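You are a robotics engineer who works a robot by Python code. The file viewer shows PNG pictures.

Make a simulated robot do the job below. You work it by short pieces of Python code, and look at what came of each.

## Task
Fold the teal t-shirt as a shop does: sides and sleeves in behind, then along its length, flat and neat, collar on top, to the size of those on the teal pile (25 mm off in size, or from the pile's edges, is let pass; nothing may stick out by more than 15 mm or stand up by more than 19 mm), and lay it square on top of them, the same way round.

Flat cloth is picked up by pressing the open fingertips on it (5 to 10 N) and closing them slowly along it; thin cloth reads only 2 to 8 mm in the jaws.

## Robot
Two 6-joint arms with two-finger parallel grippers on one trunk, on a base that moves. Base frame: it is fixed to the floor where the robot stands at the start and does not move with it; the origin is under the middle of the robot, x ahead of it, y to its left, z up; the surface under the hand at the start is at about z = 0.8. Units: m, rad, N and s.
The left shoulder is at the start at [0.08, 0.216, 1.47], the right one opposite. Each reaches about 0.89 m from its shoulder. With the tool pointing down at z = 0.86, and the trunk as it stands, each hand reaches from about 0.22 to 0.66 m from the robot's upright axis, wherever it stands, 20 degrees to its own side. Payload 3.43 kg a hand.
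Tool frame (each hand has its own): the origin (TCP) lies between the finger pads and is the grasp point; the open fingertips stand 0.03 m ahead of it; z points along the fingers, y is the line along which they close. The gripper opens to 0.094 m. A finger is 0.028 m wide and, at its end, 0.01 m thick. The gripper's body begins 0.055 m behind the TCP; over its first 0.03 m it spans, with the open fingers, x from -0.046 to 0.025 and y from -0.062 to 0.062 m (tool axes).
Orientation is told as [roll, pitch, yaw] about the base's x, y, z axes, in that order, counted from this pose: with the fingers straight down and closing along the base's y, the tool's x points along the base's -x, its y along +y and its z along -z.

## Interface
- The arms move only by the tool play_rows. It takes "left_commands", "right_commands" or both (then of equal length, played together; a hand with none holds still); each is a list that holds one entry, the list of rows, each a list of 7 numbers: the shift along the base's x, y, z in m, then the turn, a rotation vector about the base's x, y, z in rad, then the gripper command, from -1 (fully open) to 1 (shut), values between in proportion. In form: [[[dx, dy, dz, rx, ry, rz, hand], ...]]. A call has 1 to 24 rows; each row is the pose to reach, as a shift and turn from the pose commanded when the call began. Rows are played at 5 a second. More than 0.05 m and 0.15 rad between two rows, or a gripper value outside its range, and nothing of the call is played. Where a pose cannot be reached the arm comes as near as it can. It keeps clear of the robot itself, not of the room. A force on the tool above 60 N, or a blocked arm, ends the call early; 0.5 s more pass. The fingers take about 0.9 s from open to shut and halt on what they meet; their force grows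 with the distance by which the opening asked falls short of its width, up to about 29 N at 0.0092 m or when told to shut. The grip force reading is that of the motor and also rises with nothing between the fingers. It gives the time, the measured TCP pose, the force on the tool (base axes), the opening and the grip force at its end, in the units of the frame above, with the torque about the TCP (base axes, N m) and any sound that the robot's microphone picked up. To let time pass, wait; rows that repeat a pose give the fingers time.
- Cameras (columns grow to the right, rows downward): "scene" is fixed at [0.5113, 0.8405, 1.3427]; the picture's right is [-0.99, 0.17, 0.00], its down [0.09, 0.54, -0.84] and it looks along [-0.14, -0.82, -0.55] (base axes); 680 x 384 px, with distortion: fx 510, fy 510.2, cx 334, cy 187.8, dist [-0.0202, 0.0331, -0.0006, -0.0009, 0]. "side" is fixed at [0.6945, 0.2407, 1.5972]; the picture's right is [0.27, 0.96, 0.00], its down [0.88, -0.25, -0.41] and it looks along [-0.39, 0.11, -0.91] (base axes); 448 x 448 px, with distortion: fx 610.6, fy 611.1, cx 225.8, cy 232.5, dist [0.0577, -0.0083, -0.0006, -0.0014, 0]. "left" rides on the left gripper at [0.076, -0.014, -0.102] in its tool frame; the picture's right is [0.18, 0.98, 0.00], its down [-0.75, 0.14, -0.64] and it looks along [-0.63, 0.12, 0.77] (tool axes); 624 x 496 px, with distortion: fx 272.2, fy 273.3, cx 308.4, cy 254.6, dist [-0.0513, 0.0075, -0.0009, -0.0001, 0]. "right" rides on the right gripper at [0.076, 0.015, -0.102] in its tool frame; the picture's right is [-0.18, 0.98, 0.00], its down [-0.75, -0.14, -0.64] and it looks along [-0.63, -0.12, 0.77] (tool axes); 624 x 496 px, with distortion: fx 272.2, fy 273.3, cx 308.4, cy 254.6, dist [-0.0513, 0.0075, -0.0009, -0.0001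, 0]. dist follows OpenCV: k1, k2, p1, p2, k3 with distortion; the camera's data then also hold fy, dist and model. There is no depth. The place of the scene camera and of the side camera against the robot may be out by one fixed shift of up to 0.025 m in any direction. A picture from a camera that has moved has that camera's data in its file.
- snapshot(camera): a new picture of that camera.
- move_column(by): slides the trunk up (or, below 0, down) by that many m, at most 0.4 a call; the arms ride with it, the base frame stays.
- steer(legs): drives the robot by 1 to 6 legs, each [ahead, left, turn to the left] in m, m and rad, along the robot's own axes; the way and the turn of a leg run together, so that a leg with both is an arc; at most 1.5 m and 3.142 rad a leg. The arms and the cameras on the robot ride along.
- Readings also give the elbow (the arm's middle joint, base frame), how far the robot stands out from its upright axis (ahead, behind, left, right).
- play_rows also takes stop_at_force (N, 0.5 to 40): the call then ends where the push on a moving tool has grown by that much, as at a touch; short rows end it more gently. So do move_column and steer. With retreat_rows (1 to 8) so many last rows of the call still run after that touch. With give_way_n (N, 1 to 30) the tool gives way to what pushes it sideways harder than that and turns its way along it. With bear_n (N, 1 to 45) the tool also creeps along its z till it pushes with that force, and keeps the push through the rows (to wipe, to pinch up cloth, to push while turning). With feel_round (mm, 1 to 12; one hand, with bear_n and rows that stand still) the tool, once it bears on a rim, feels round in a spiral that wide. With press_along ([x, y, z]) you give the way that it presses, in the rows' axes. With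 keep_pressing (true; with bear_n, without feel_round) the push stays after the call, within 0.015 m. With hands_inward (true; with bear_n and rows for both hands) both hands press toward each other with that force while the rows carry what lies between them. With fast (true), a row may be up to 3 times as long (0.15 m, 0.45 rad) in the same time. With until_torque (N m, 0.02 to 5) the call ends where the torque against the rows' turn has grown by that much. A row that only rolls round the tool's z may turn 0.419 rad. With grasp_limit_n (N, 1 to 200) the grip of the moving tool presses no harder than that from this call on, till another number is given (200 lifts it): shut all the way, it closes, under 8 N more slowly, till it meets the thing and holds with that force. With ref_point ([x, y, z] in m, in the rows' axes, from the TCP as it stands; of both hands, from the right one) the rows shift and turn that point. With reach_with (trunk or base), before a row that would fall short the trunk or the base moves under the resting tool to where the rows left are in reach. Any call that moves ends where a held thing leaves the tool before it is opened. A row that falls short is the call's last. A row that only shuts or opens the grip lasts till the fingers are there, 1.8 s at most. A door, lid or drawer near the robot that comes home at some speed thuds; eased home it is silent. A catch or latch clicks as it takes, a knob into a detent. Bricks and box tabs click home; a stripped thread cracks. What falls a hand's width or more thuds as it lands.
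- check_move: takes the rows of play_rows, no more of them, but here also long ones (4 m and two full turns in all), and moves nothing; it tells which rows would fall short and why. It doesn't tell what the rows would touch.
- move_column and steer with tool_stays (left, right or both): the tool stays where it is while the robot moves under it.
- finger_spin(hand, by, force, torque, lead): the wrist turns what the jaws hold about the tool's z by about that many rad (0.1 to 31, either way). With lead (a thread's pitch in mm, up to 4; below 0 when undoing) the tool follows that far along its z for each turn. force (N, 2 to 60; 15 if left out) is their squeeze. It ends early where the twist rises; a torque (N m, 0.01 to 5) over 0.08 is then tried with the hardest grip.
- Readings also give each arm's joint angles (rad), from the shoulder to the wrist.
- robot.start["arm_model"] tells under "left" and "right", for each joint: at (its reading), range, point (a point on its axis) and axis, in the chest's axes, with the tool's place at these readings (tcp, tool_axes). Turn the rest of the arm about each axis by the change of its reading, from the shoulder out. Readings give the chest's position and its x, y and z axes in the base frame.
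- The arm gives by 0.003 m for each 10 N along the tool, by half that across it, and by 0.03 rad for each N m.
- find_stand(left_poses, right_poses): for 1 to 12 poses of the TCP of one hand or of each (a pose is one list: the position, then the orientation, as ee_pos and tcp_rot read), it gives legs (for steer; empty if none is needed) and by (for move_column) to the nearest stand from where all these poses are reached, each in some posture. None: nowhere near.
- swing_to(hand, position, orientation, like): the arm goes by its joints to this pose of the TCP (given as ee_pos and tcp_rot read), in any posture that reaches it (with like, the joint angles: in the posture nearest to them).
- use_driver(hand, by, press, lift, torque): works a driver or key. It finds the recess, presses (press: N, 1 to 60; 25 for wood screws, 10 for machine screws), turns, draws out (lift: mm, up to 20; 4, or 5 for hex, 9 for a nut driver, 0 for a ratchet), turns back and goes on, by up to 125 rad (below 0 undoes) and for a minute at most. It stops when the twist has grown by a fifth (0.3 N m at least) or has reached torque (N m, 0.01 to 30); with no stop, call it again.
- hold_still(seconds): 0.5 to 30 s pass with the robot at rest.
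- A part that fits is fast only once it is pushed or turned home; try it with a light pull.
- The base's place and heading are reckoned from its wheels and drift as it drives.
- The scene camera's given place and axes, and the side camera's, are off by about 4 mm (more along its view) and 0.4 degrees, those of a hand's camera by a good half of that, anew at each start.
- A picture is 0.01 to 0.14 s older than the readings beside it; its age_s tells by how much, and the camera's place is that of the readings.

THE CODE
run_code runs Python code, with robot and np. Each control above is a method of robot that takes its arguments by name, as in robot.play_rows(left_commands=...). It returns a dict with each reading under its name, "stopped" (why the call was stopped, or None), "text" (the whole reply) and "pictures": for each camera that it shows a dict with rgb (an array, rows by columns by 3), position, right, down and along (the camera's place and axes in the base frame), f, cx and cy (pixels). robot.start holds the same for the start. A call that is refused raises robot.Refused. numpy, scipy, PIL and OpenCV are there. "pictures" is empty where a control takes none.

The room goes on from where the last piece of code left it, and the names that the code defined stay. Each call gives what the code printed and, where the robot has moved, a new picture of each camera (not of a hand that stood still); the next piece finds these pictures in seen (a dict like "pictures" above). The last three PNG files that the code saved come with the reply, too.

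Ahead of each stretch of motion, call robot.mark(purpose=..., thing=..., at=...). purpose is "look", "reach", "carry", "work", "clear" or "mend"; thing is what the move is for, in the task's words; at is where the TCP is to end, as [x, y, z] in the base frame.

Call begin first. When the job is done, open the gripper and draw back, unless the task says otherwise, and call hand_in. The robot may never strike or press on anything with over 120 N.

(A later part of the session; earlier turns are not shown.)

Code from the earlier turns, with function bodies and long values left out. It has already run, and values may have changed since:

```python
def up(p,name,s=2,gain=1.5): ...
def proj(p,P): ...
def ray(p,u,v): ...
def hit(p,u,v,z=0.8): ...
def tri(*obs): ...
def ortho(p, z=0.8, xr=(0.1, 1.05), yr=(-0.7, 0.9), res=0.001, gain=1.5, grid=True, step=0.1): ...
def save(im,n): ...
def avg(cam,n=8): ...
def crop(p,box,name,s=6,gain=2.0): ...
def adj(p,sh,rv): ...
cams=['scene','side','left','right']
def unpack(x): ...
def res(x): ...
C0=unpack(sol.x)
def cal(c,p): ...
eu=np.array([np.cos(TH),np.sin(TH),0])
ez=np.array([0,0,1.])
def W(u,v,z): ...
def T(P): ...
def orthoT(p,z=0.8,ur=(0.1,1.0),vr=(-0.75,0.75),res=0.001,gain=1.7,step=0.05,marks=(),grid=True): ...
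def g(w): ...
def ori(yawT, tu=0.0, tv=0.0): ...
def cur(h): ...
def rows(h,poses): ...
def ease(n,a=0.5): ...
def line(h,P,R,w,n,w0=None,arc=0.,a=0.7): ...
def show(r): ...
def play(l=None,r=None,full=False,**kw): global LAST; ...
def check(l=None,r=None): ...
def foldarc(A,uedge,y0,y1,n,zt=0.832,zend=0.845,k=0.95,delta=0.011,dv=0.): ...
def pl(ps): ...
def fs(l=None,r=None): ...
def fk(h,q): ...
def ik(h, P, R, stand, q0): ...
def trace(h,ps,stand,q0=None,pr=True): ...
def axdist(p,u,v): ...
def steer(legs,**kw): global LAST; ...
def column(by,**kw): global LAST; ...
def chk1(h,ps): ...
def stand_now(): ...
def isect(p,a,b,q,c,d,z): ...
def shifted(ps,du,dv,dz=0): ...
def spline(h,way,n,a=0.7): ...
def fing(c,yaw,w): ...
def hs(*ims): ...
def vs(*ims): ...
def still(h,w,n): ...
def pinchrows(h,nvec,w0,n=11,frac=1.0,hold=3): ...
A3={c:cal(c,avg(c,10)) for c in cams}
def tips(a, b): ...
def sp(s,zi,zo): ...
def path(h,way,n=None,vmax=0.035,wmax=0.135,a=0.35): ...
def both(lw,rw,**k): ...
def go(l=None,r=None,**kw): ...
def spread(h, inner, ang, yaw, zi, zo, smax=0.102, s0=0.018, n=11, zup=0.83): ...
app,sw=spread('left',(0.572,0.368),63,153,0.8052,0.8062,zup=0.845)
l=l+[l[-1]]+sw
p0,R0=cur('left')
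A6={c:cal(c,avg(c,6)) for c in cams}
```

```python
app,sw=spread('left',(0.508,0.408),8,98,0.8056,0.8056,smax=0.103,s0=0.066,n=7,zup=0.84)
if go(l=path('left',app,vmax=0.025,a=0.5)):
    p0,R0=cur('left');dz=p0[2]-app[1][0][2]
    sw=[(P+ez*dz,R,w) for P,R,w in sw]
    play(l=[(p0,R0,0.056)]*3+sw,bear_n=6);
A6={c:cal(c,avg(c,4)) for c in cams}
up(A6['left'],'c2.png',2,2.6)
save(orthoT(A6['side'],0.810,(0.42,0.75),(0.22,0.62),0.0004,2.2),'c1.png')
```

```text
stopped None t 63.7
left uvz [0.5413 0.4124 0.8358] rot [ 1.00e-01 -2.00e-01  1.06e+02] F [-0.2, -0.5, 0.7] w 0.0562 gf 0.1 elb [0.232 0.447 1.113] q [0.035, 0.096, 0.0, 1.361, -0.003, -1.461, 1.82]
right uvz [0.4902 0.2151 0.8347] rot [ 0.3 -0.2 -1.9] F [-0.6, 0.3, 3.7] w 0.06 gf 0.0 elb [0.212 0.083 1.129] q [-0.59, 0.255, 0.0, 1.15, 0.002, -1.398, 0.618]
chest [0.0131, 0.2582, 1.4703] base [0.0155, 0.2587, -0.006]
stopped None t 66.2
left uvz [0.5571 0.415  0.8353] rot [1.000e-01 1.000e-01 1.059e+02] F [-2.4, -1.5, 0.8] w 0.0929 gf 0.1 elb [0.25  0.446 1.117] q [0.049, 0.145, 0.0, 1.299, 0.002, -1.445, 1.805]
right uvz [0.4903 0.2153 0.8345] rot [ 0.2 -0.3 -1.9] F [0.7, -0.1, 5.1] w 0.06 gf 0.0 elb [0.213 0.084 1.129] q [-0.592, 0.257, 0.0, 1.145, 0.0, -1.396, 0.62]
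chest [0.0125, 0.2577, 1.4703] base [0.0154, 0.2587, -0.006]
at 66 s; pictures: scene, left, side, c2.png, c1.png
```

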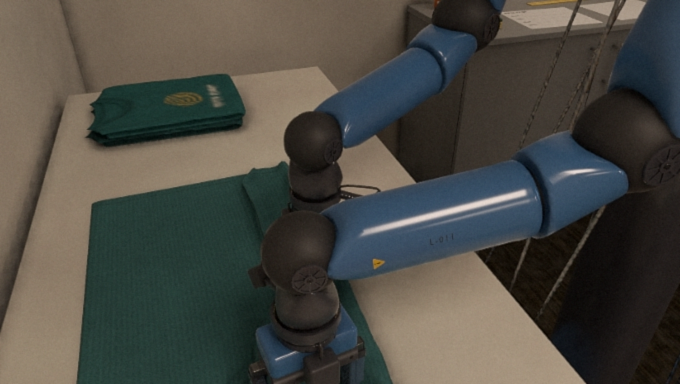

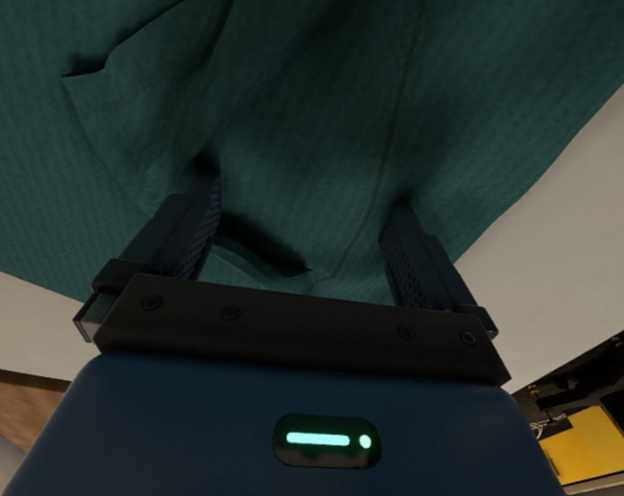

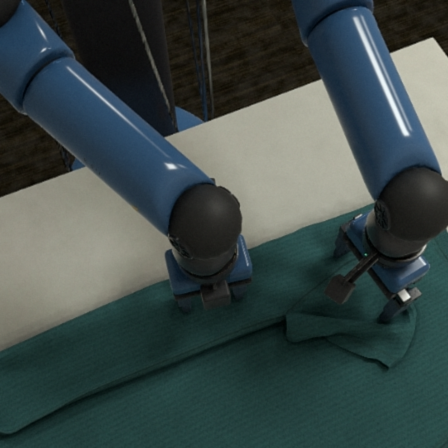

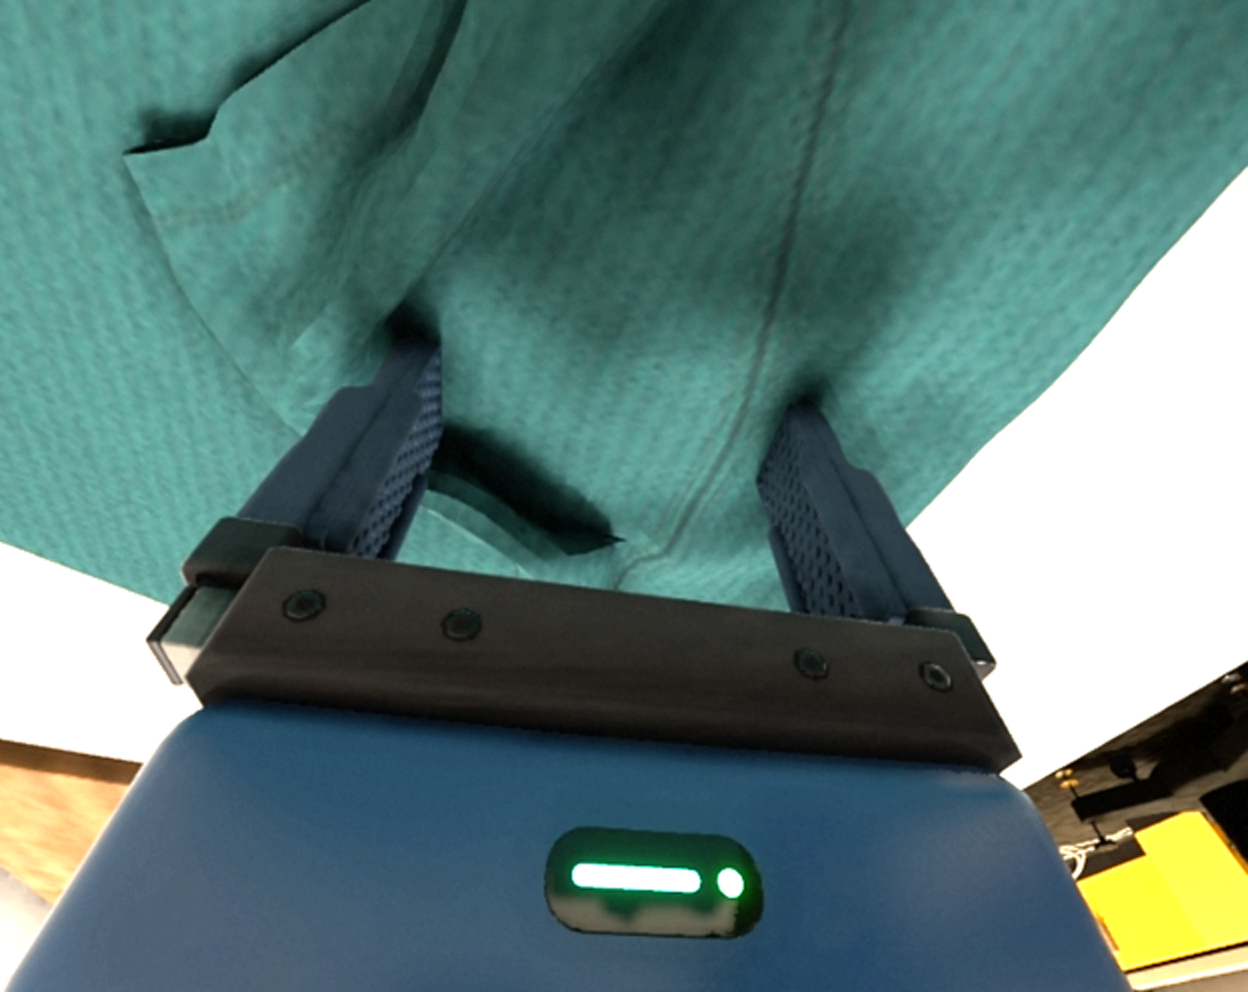

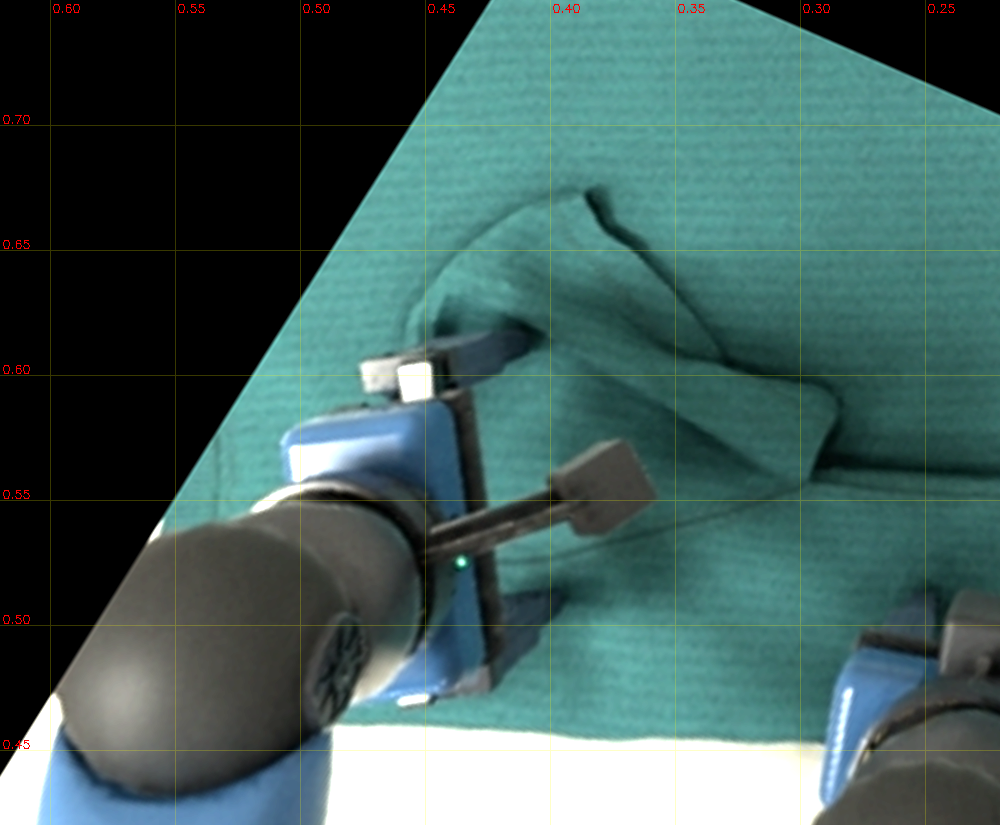

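```python
p0,R0=cur('left')
app,sw=spread('left',(0.590,0.390),12,102,0.8056,0.8056,smax=0.102,s0=0.058,n=8,zup=0.825)
if go(l=path('left',[(p0+ez*0.018,R0,0.092)]+app,vmax=0.018,a=0.5)):
    p0,R0=cur('left');dz=p0[2]-app[1][0][2]
    sw=[(P+ez*dz,R,w) for P,R,w in sw]
    play(l=[(p0,R0,0.048)]*3+sw,bear_n=6);
A6={c:cal(c,avg(c,4)) for c in cams}
up(A6['left'],'c2.png',2,2.6)
save(orthoT(A6['side'],0.810,(0.42,0.75),(0.22,0.62),0.0004,2.2),'c1.png')
```

```text
stopped None t 68.2
left uvz [0.6199 0.3963 0.8358] rot [ -0.2   0.2 110.2] F [-1.2, -0.2, 2.2] w 0.0478 gf 0.0 elb [0.318 0.435 1.143] q [0.021, 0.349, 0.0, 1.014, 0.002, -1.358, 1.906]
right uvz [0.4904 0.2152 0.8347] rot [ 0.3 -0.2 -1.9] F [-1.2, -1.0, 4.3] w 0.06 gf 0.0 elb [0.212 0.083 1.129] q [-0.59, 0.255, 0.0, 1.15, 0.002, -1.398, 0.618]
chest [0.0133, 0.2583, 1.4704] base [0.0154, 0.2587, -0.006]
stopped None t 71.6
left uvz [0.6396 0.4014 0.8338] rot [  0.4   0.2 110.7] F [-3.0, -2.0, 4.0] w 0.0917 gf 0.1 elb [0.346 0.435 1.158] q [0.038, 0.436, 0.0, 0.867, 0.007, -1.311, 1.895]
right uvz [0.4901 0.2151 0.8346] rot [ 0.3 -0.2 -1.9] F [0.3, -0.3, 3.8] w 0.06 gf 0.0 elb [0.213 0.084 1.129] q [-0.59, 0.257, 0.0, 1.147, 0.002, -1.396, 0.618]
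chest [0.0124, 0.2578, 1.4703] base [0.0155, 0.2587, -0.006]
at 72 s; pictures: scene, left, side, c2.png, c1.png
```

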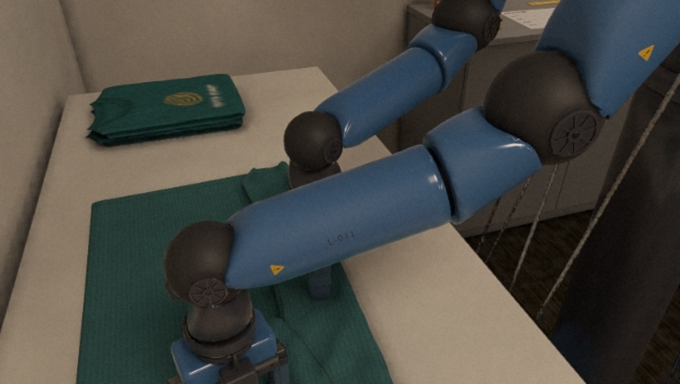

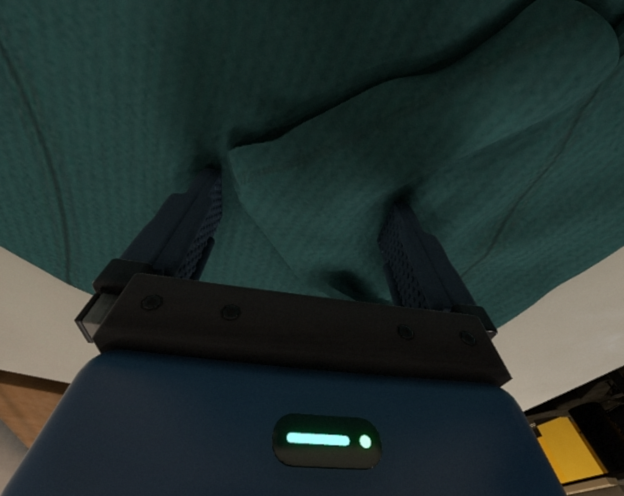

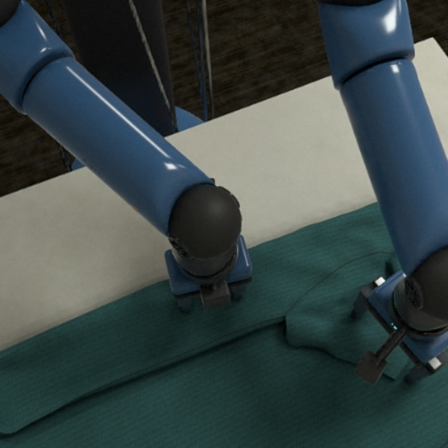

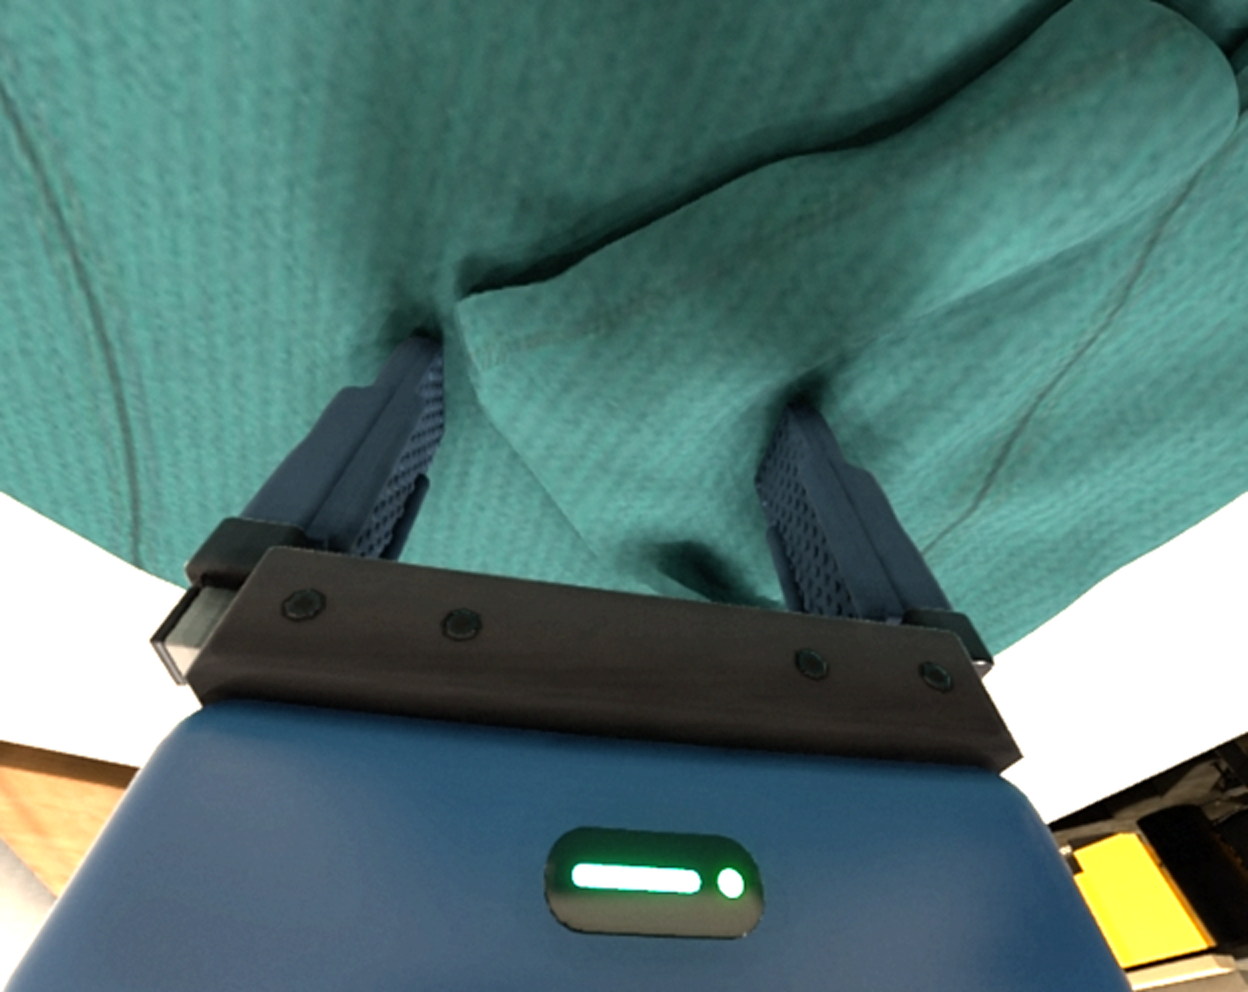

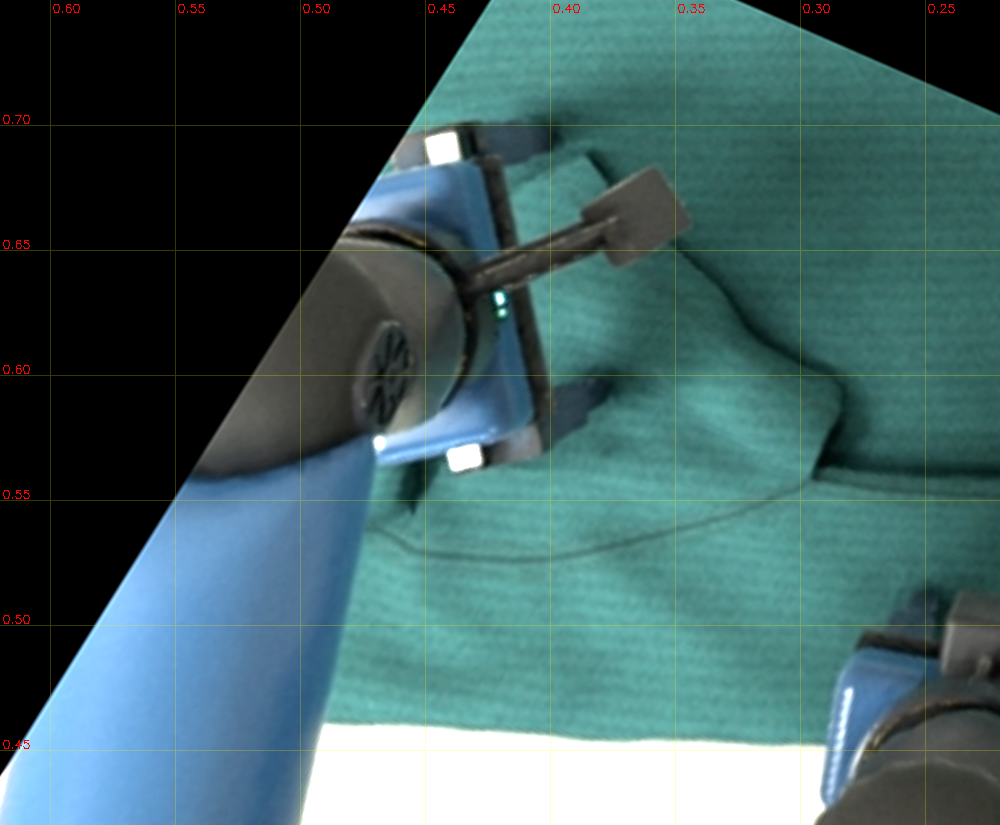

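```python
p0,R0=cur('left');q0,Q0=cur('right')
app,sw=spread('left',(0.538,0.412),66,156,0.8050,0.8062,smax=0.102,s0=0.018,n=11,zup=0.84)
l,r=both([(p0+ez*0.018,R0,0.092)]+app,[(q0+ez*0.015,Q0,0.06),(W(0.492,0.12,0.87),ori(-5),0.07),(W(0.495,0.035,0.855),ori(0),0.08),(W(0.495,0.03,0.8375),ori(0),0.08)],vmax=0.025,a=0.5)
if go(l,r): play(l=[l[-1]]+sw)
A6={c:cal(c,avg(c,4)) for c in cams}
up(A6['left'],'c2.png',2,2.6)
save(orthoT(A6['side'],0.808,(0.38,0.78),(-0.1,0.65),0.0006,2.2),'c1.png')
```

```text
stopped None t 74.7
left uvz [0.5411 0.4178 0.8348] rot [ -4.1  -0.2 164.1] F [-1.1, -0.8, 5.4] w 0.0072 gf 0.1 elb [0.228 0.446 1.113] q [0.014, 0.084, 0.0, 1.372, -0.07, -1.438, 2.864]
right uvz [0.4942 0.0293 0.8352] rot [ 0.1 -0.2  8.3] F [-0.8, 0.8, 2.9] w 0.0828 gf 0.0 elb [0.183 0.028 1.117] q [-0.148, 0.136, 0.0, 1.309, 0.002, -1.442, 0.0]
chest [0.0129, 0.2581, 1.4704] base [0.0154, 0.2588, -0.006]
stopped None t 78.2
left uvz [0.5586 0.4583 0.8348] rot [-6.000e-01  1.000e-01  1.641e+02] F [-0.7, -1.5, 2.3] w 0.0917 gf 0.0 elb [0.247 0.455 1.117] q [0.152, 0.138, 0.0, 1.307, -0.009, -1.44, 2.719]
right uvz [0.4942 0.0294 0.8352] rot [ 0.  -0.2  8.3] F [-0.1, 1.5, 2.3] w 0.0799 gf 0.7 elb [0.183 0.028 1.116] q [-0.15, 0.136, 0.0, 1.311, 0.002, -1.442, 0.0]
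chest [0.013, 0.2583, 1.4703] base [0.0155, 0.2588, -0.006]
at 78 s; pictures: scene, right, left, side, c2.png, c1.png
```

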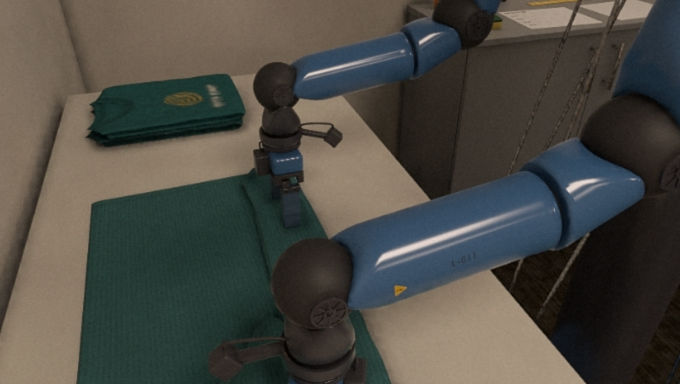

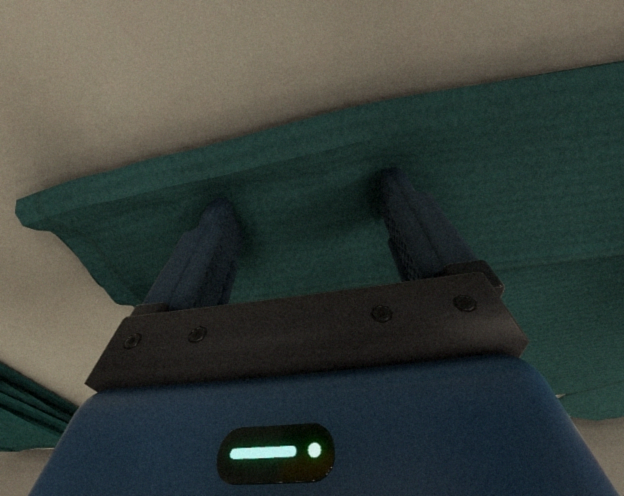

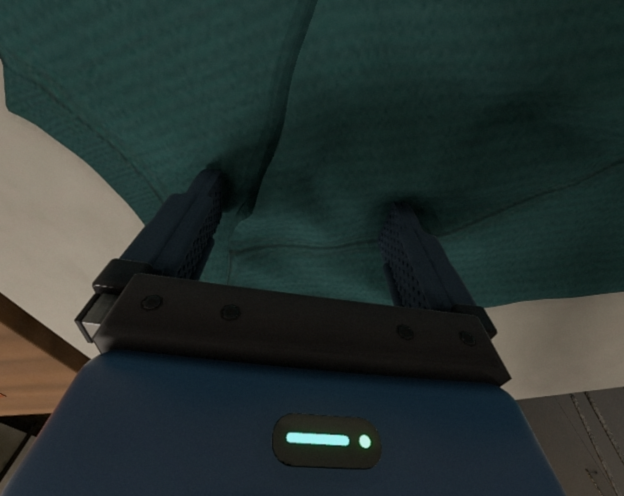

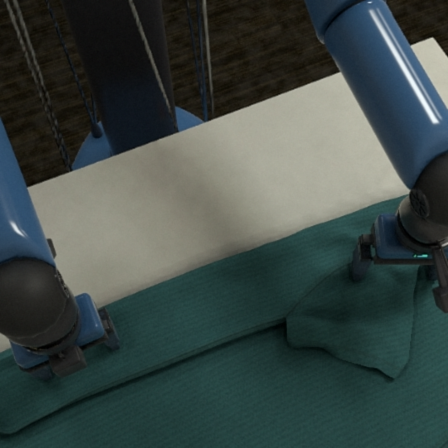

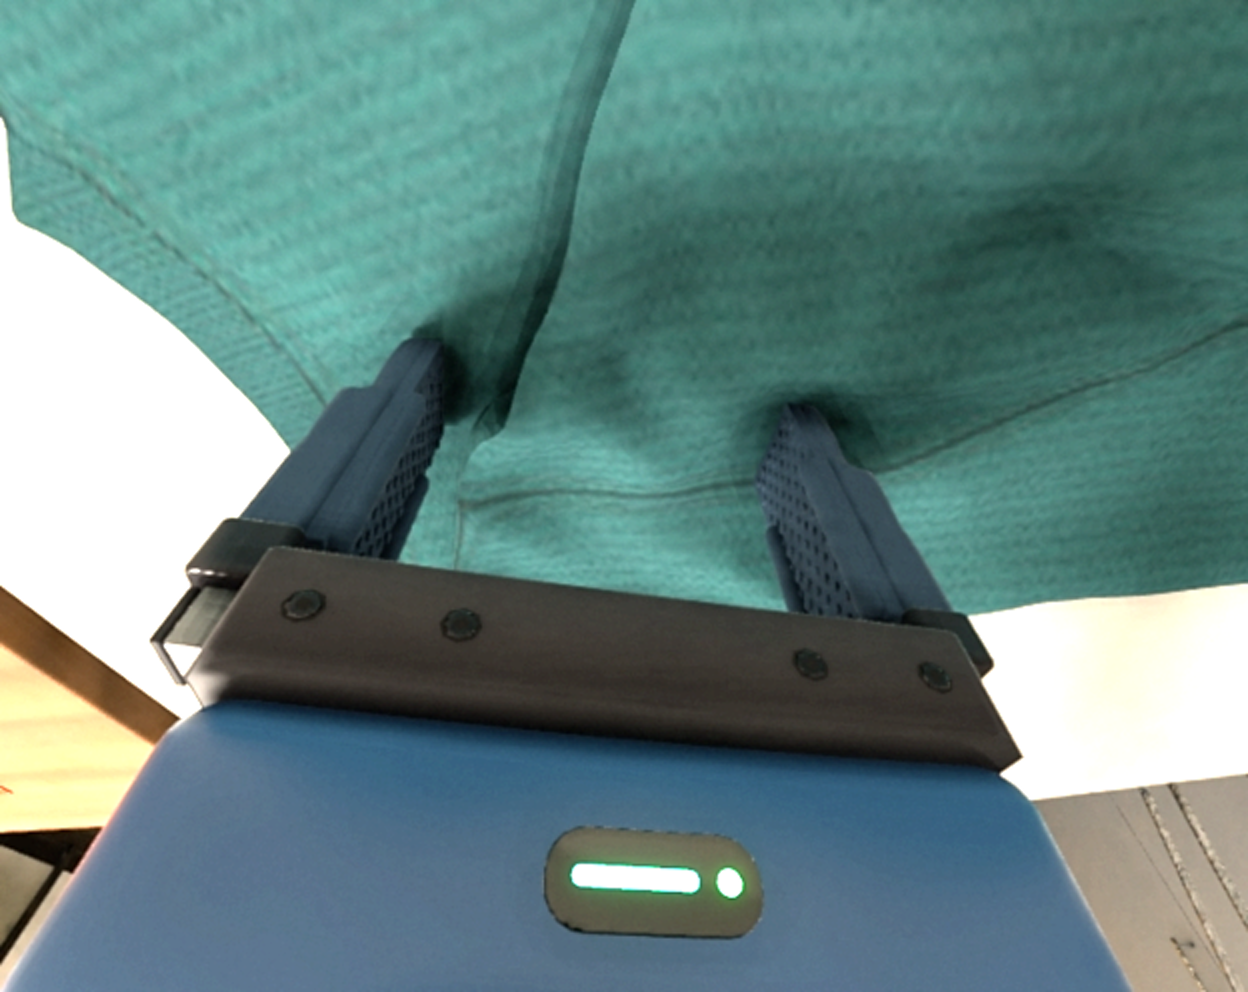

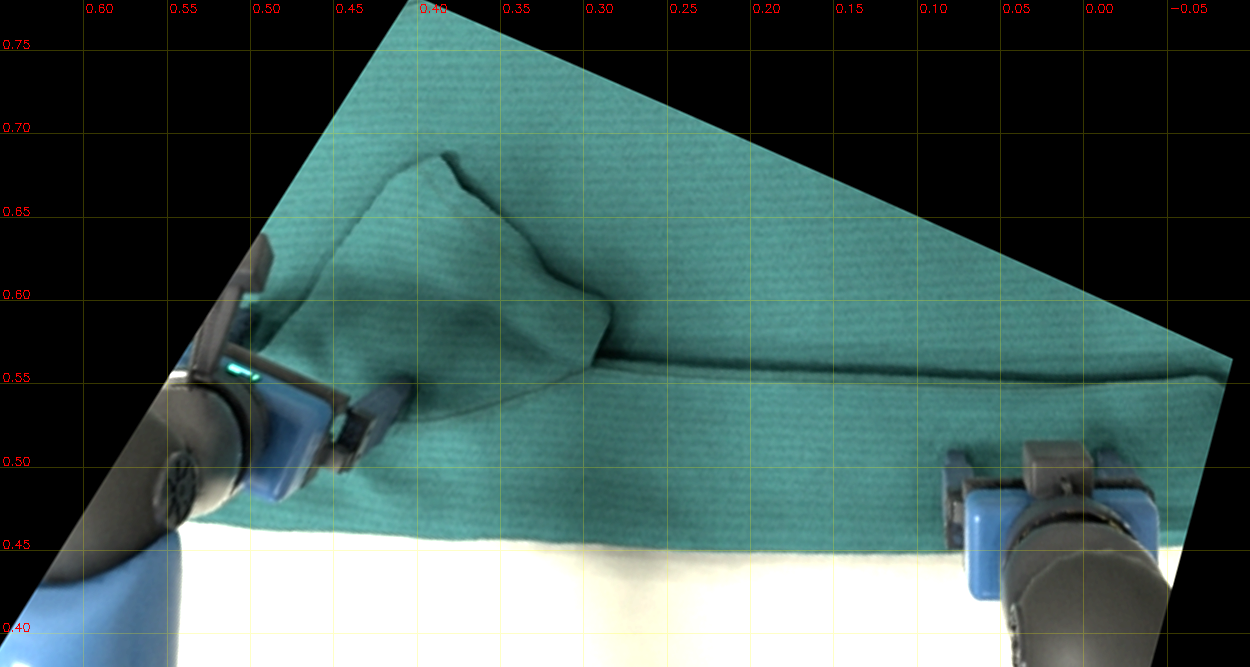

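```python
p0,R0=cur('left');q0,Q0=cur('right')
robot.mark(purpose='work',thing='slide the teal t-shirt nearer so that its far sleeve lies on the table',at=(p0-0.145*eu).tolist())
es=ease(12,0.8)
l=[(p0,R0,0.092)]+[(p0-0.146*eu*s,R0,0.092) for s in es];r=[(q0,Q0,0.08)]+[(q0-0.138*eu*s,Q0,0.08) for s in es]
go(l,r,bear_n=4)
A6={c:cal(c,avg(c,4)) for c in cams}
save(orthoT(A6['side'],0.806,(0.22,0.82),(-0.15,0.7),0.0007,2.0),'c1.png')
save(orthoT(A6['scene'],0.802,(0.22,0.95),(-0.2,0.6),0.0008,2.2),'c2.png')
```

```text
stopped None t 81.3
left uvz [0.4137 0.4584 0.8344] rot [ -0.5   0.3 164.2] F [3.1, -1.1, 4.9] w 0.0917 gf 0.0 elb [0.101 0.454 1.111] q [0.157, -0.267, 0.0, 1.728, -0.005, -1.454, 2.716]
right uvz [0.3575 0.0295 0.8347] rot [ 0.1 -0.4  8.2] F [1.4, 0.2, 5.4] w 0.0797 gf 0.2 elb [0.044 0.028 1.11 ] q [-0.15, -0.248, 0.0, 1.712, 0.002, -1.457, 0.002]
chest [0.013, 0.2581, 1.4704] base [0.0155, 0.2587, -0.006]
at 81 s; pictures: scene, right, left, side, c1.png, c2.png
```

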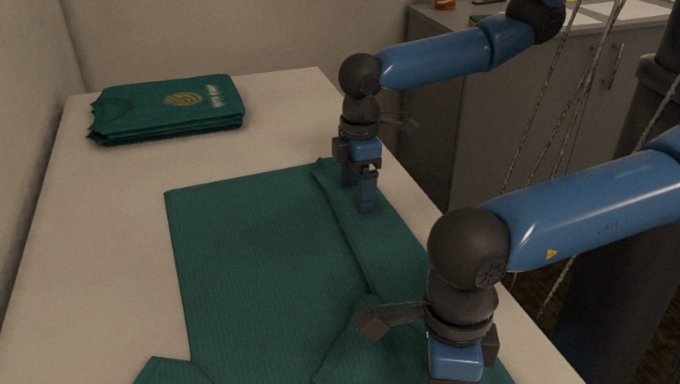

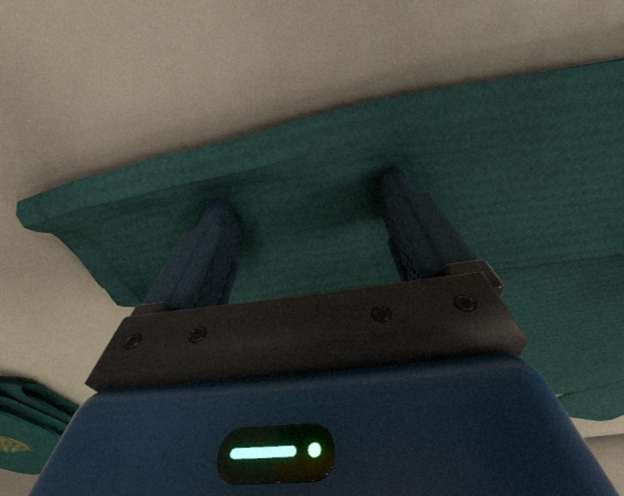

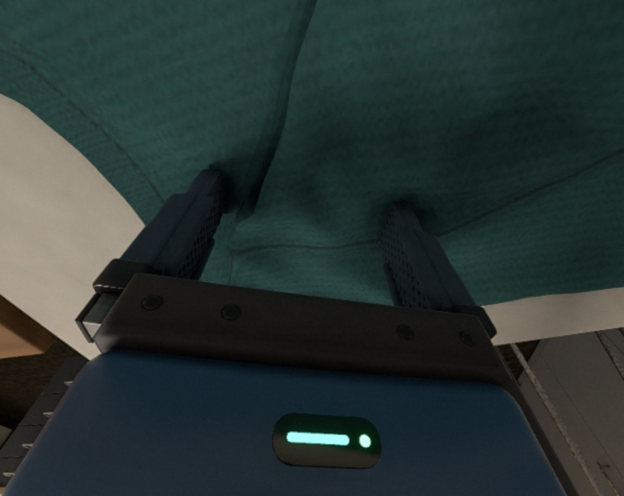

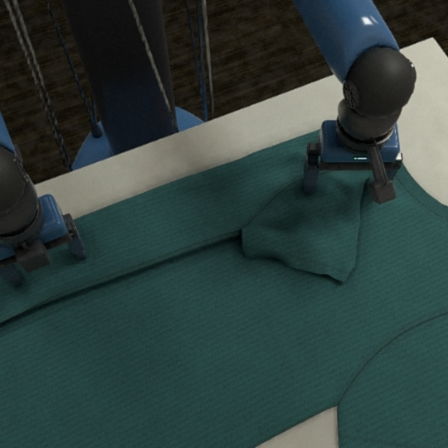

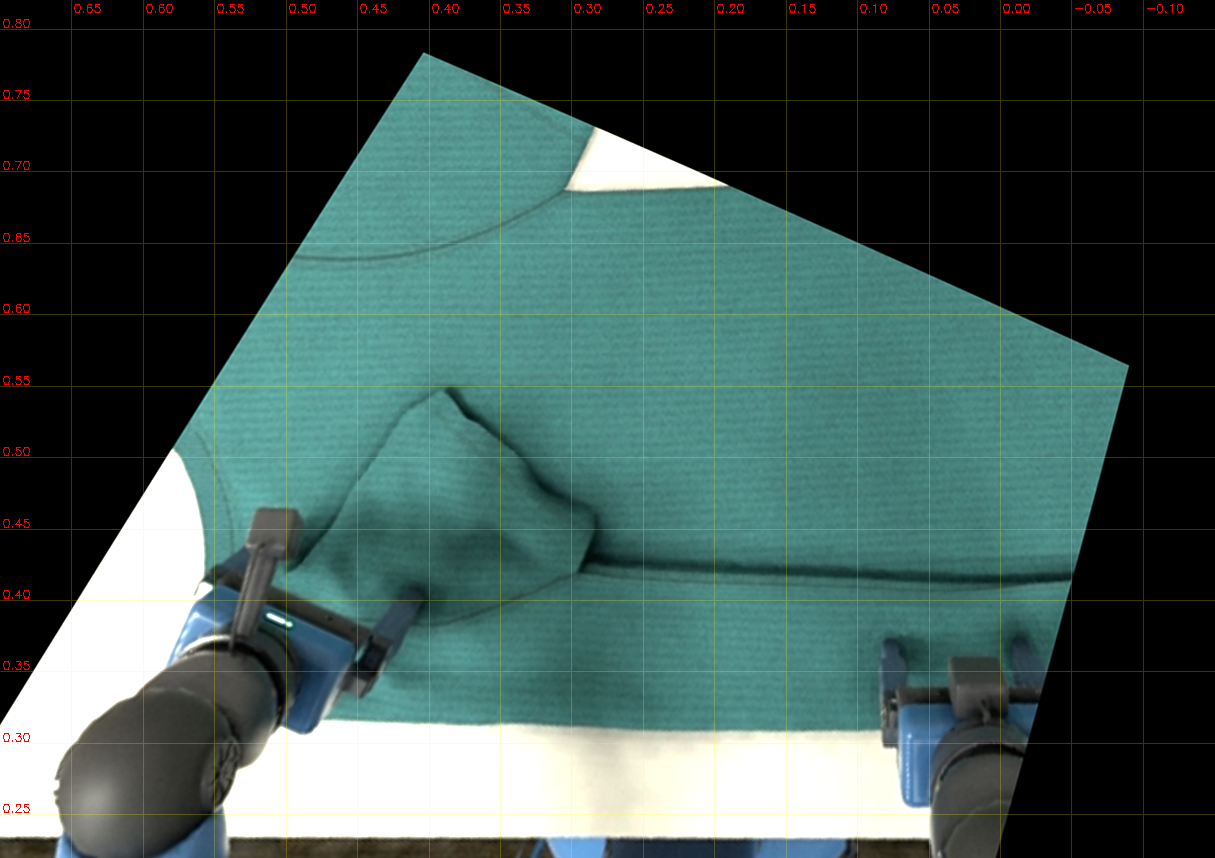

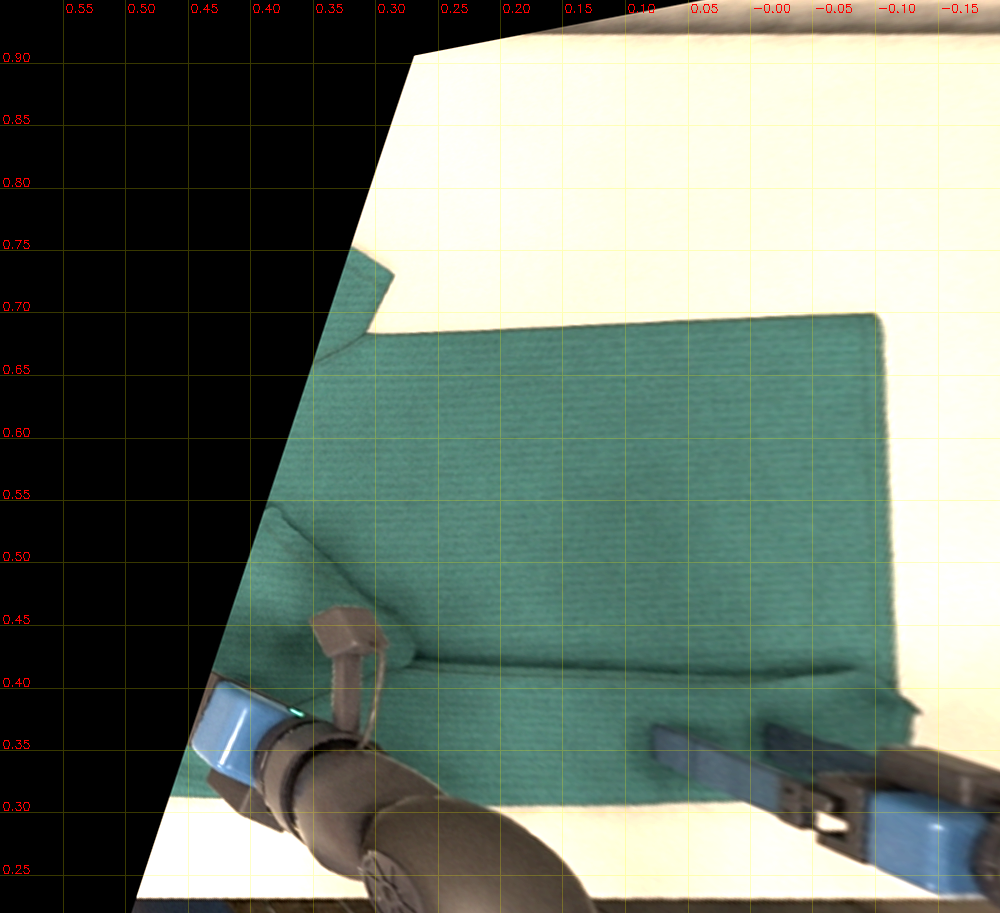

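```python
p0,R0=cur('left');q0,Q0=cur('right')
robot.mark(purpose='reach',thing='far sleeve and far hem corner of the teal t-shirt',at=W(0.79,0.43,0.832).tolist())
l,r=both([(p0+ez*0.02,R0,0.092),(W(0.45,0.47,0.93),ori(140),0.06),(W(0.48,0.465,0.96),ori(125),0.04)],[(q0+ez*0.02,Q0,0.08),(W(0.45,-0.02,0.92),ori(-30),0.05),(W(0.52,-0.05,0.95),ori(-50),0.035)])
go(l,r)
A7={c:cal(c,avg(c,6)) for c in cams}
save(orthoT(A7['side'],0.805,(0.22,0.82),(-0.15,0.7),0.0007,2.0),'c1.png')
save(orthoT(A7['left'],0.804,(0.25,0.9),(0.25,0.7),0.0006,2.4),'c2.png')
```

```text
stopped None t 83.6
left uvz [0.4794 0.4649 0.9584] rot [ -0.2  -0.4 132.9] F [-1.6, -0.2, -0.8] w 0.0398 gf 0.0 elb [0.164 0.455 1.106] q [0.175, -0.093, 0.0, 1.96, -0.007, -1.869, 2.149]
right uvz [ 0.5194 -0.0498  0.9483] rot [ -0.2   0.5 -41.7] F [-1.2, -3.4, -0.8] w 0.035 gf 0.0 elb [0.207 0.008 1.124] q [0.037, 0.211, 0.0, 1.571, 0.003, -1.789, 0.686]
chest [0.0143, 0.2582, 1.4703] base [0.0155, 0.2587, -0.006]
at 84 s; pictures: scene, right, left, side, c1.png, c2.png
```

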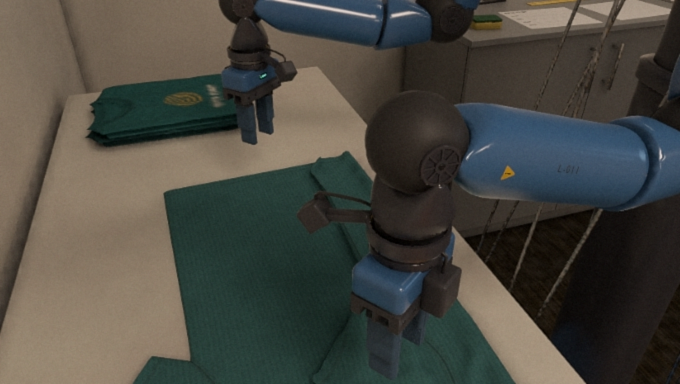

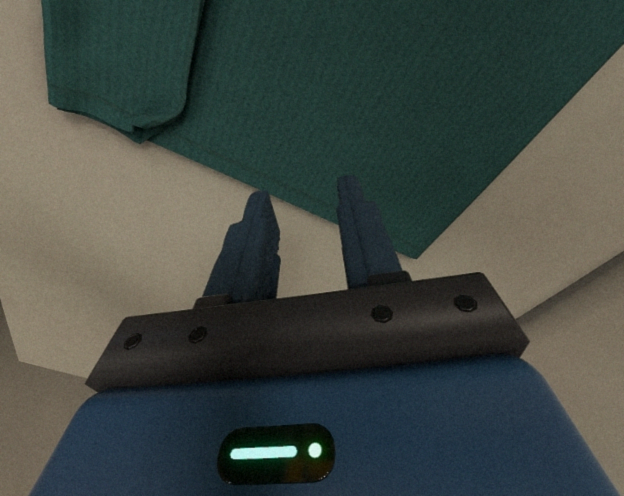

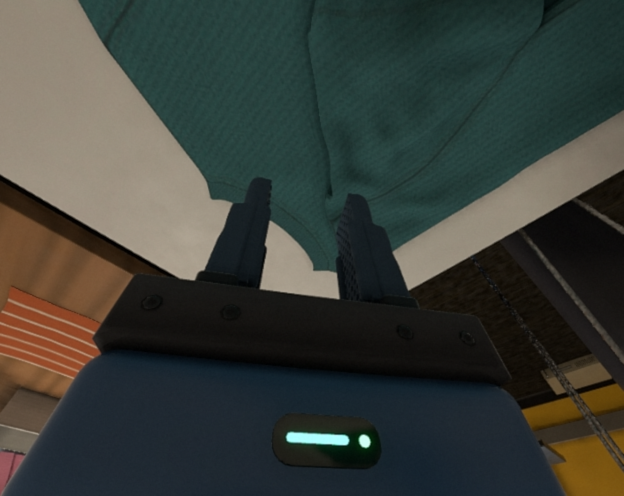

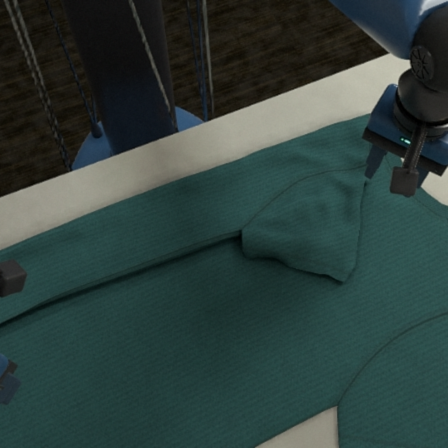

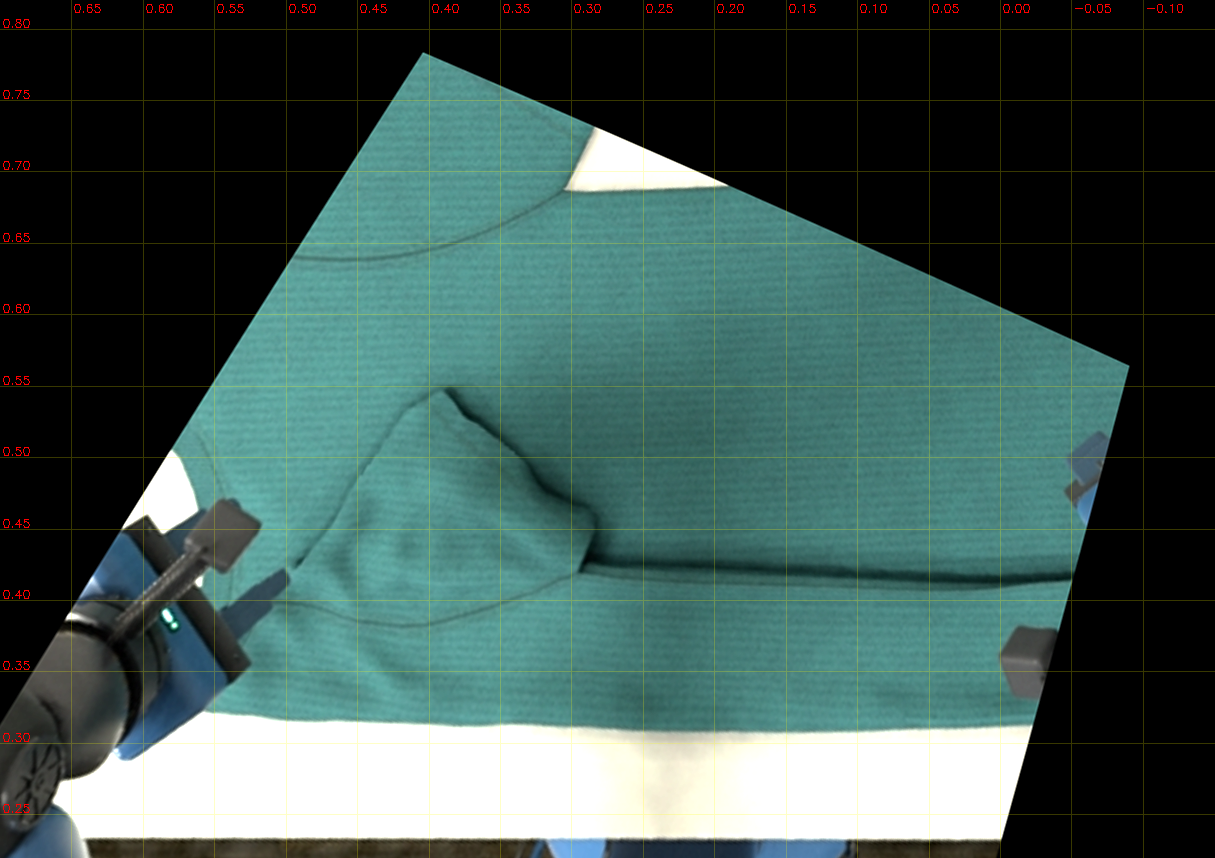

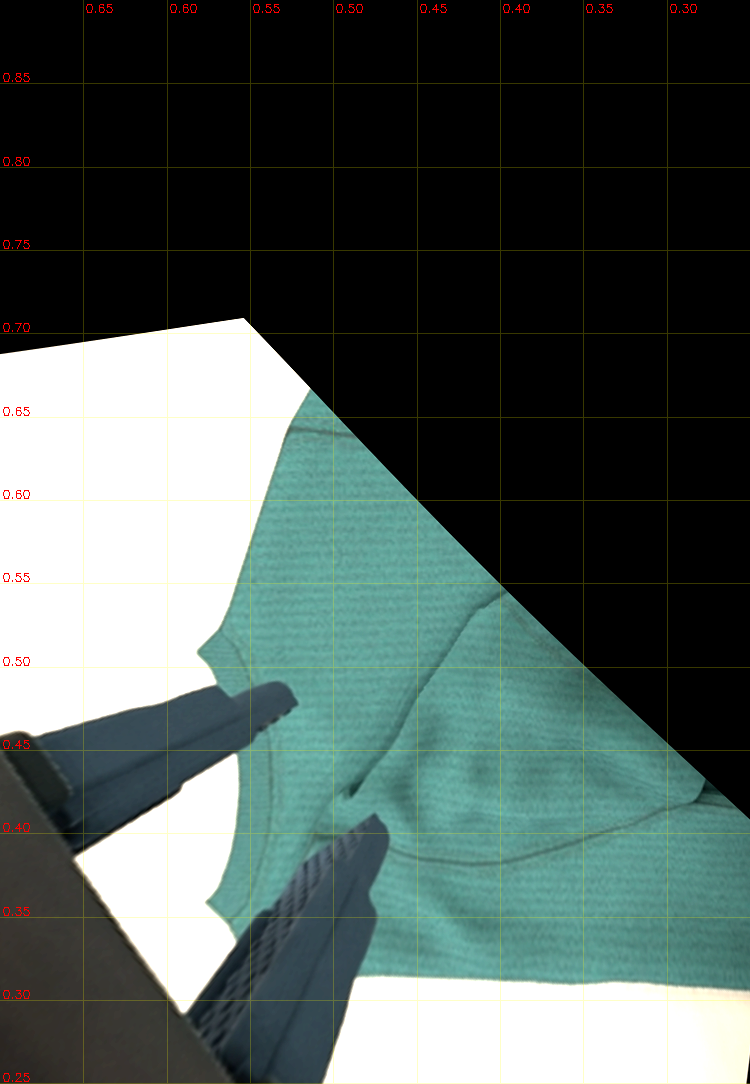

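```python
views={'scene':C0['scene'],'r0':C0['right'],'r3':A3['right']}
def yel(im): im=im.astype(float);return im[...,0]/(im.sum(-1)+1)
for z in np.arange(0.82,0.85,0.003):
    ims={k:orthoT(p,z,(0.53,0.70),(-0.58,-0.38),0.001,1,grid=False) for k,p in views.items()}
    cs={}
    for k,im in ims.items():
        m=(im[...,0].astype(float)-0.75*im[...,1]>4)&(im[...,2]<0.75*im[...,1]);m[118:]=False
        ys,xs=np.nonzero(m);cs[k]=(round(0.70-ys.mean()*0.001,4),round(-0.38-xs.mean()*0.001,4),len(ys)) if len(ys) else None
    print(round(z,3),cs)
save(hs(*[orthoT(p,0.83,(0.45,0.9),(-0.68,-0.27),0.0007,2.4) for p in views.values()]),'c1.png')
```

```text
0.82 {'scene': (np.float64(0.6312), np.float64(-0.4986), 6674), 'r0': (np.float64(0.6374), np.float64(-0.4921), 6607), 'r3': (np.float64(0.6177), np.float64(-0.4861), 3950)}
0.823 {'scene': (np.float64(0.6312), np.float64(-0.4913), 6600), 'r0': (np.float64(0.6357), np.float64(-0.4874), 6476), 'r3': (np.float64(0.618), np.float64(-0.4803), 3854)}
0.826 {'scene': (np.float64(0.6313), np.float64(-0.484), 6527), 'r0': (np.float64(0.634), np.float64(-0.4827), 6354), 'r3': (np.float64(0.6183), np.float64(-0.4745), 3754)}
0.829 {'scene': (np.float64(0.6313), np.float64(-0.4767), 6448), 'r0': (np.float64(0.6323), np.float64(-0.478), 6226), 'r3': (np.float64(0.6188), np.float64(-0.4687), 3635)}
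0.832 {'scene': (np.float64(0.6313), np.float64(-0.4694), 6362), 'r0': (np.float64(0.6306), np.float64(-0.4733), 6104), 'r3': (np.float64(0.6191), np.float64(-0.463), 3545)}
0.835 {'scene': (np.float64(0.6314), np.float64(-0.4621), 6295), 'r0': (np.float64(0.6289), np.float64(-0.4686), 5981), 'r3': (np.float64(0.6194), np.float64(-0.4571), 3445)}
0.838 {'scene': (np.float64(0.6315), np.float64(-0.4548), 6223), 'r0': (np.float64(0.6273), np.float64(-0.4639), 5851), 'r3': (np.float64(0.6198), np.float64(-0.4513), 3356)}
0.841 {'scene': (np.float64(0.6314), np.float64(-0.4474), 6149), 'r0': (np.float64(0.6258), np.float64(-0.4593), 5711), 'r3': (np.float64(0.6201), np.float64(-0.4456), 3269)}
0.844 {'scene': (np.float64(0.6314), np.float64(-0.4402), 6074), 'r0': (np.float64(0.6244), np.float64(-0.4547), 5553), 'r3': (np.float64(0.6205), np.float64(-0.4398), 3161)}
0.847 {'scene': (np.float64(0.6316), np.float64(-0.433), 5998), 'r0': (np.float64(0.623), np.float64(-0.45), 5395), 'r3': (np.float64(0.6208), np.float64(-0.434), 3082)}
0.85 {'scene': (np.float64(0.6316), np.float64(-0.4256), 5929), 'r0': (np.float64(0.6217), np.float64(-0.4453), 5235), 'r3': (np.float64(0.6211), np.float64(-0.4282), 2988)}
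at 84 s; pictures: c1.png
```

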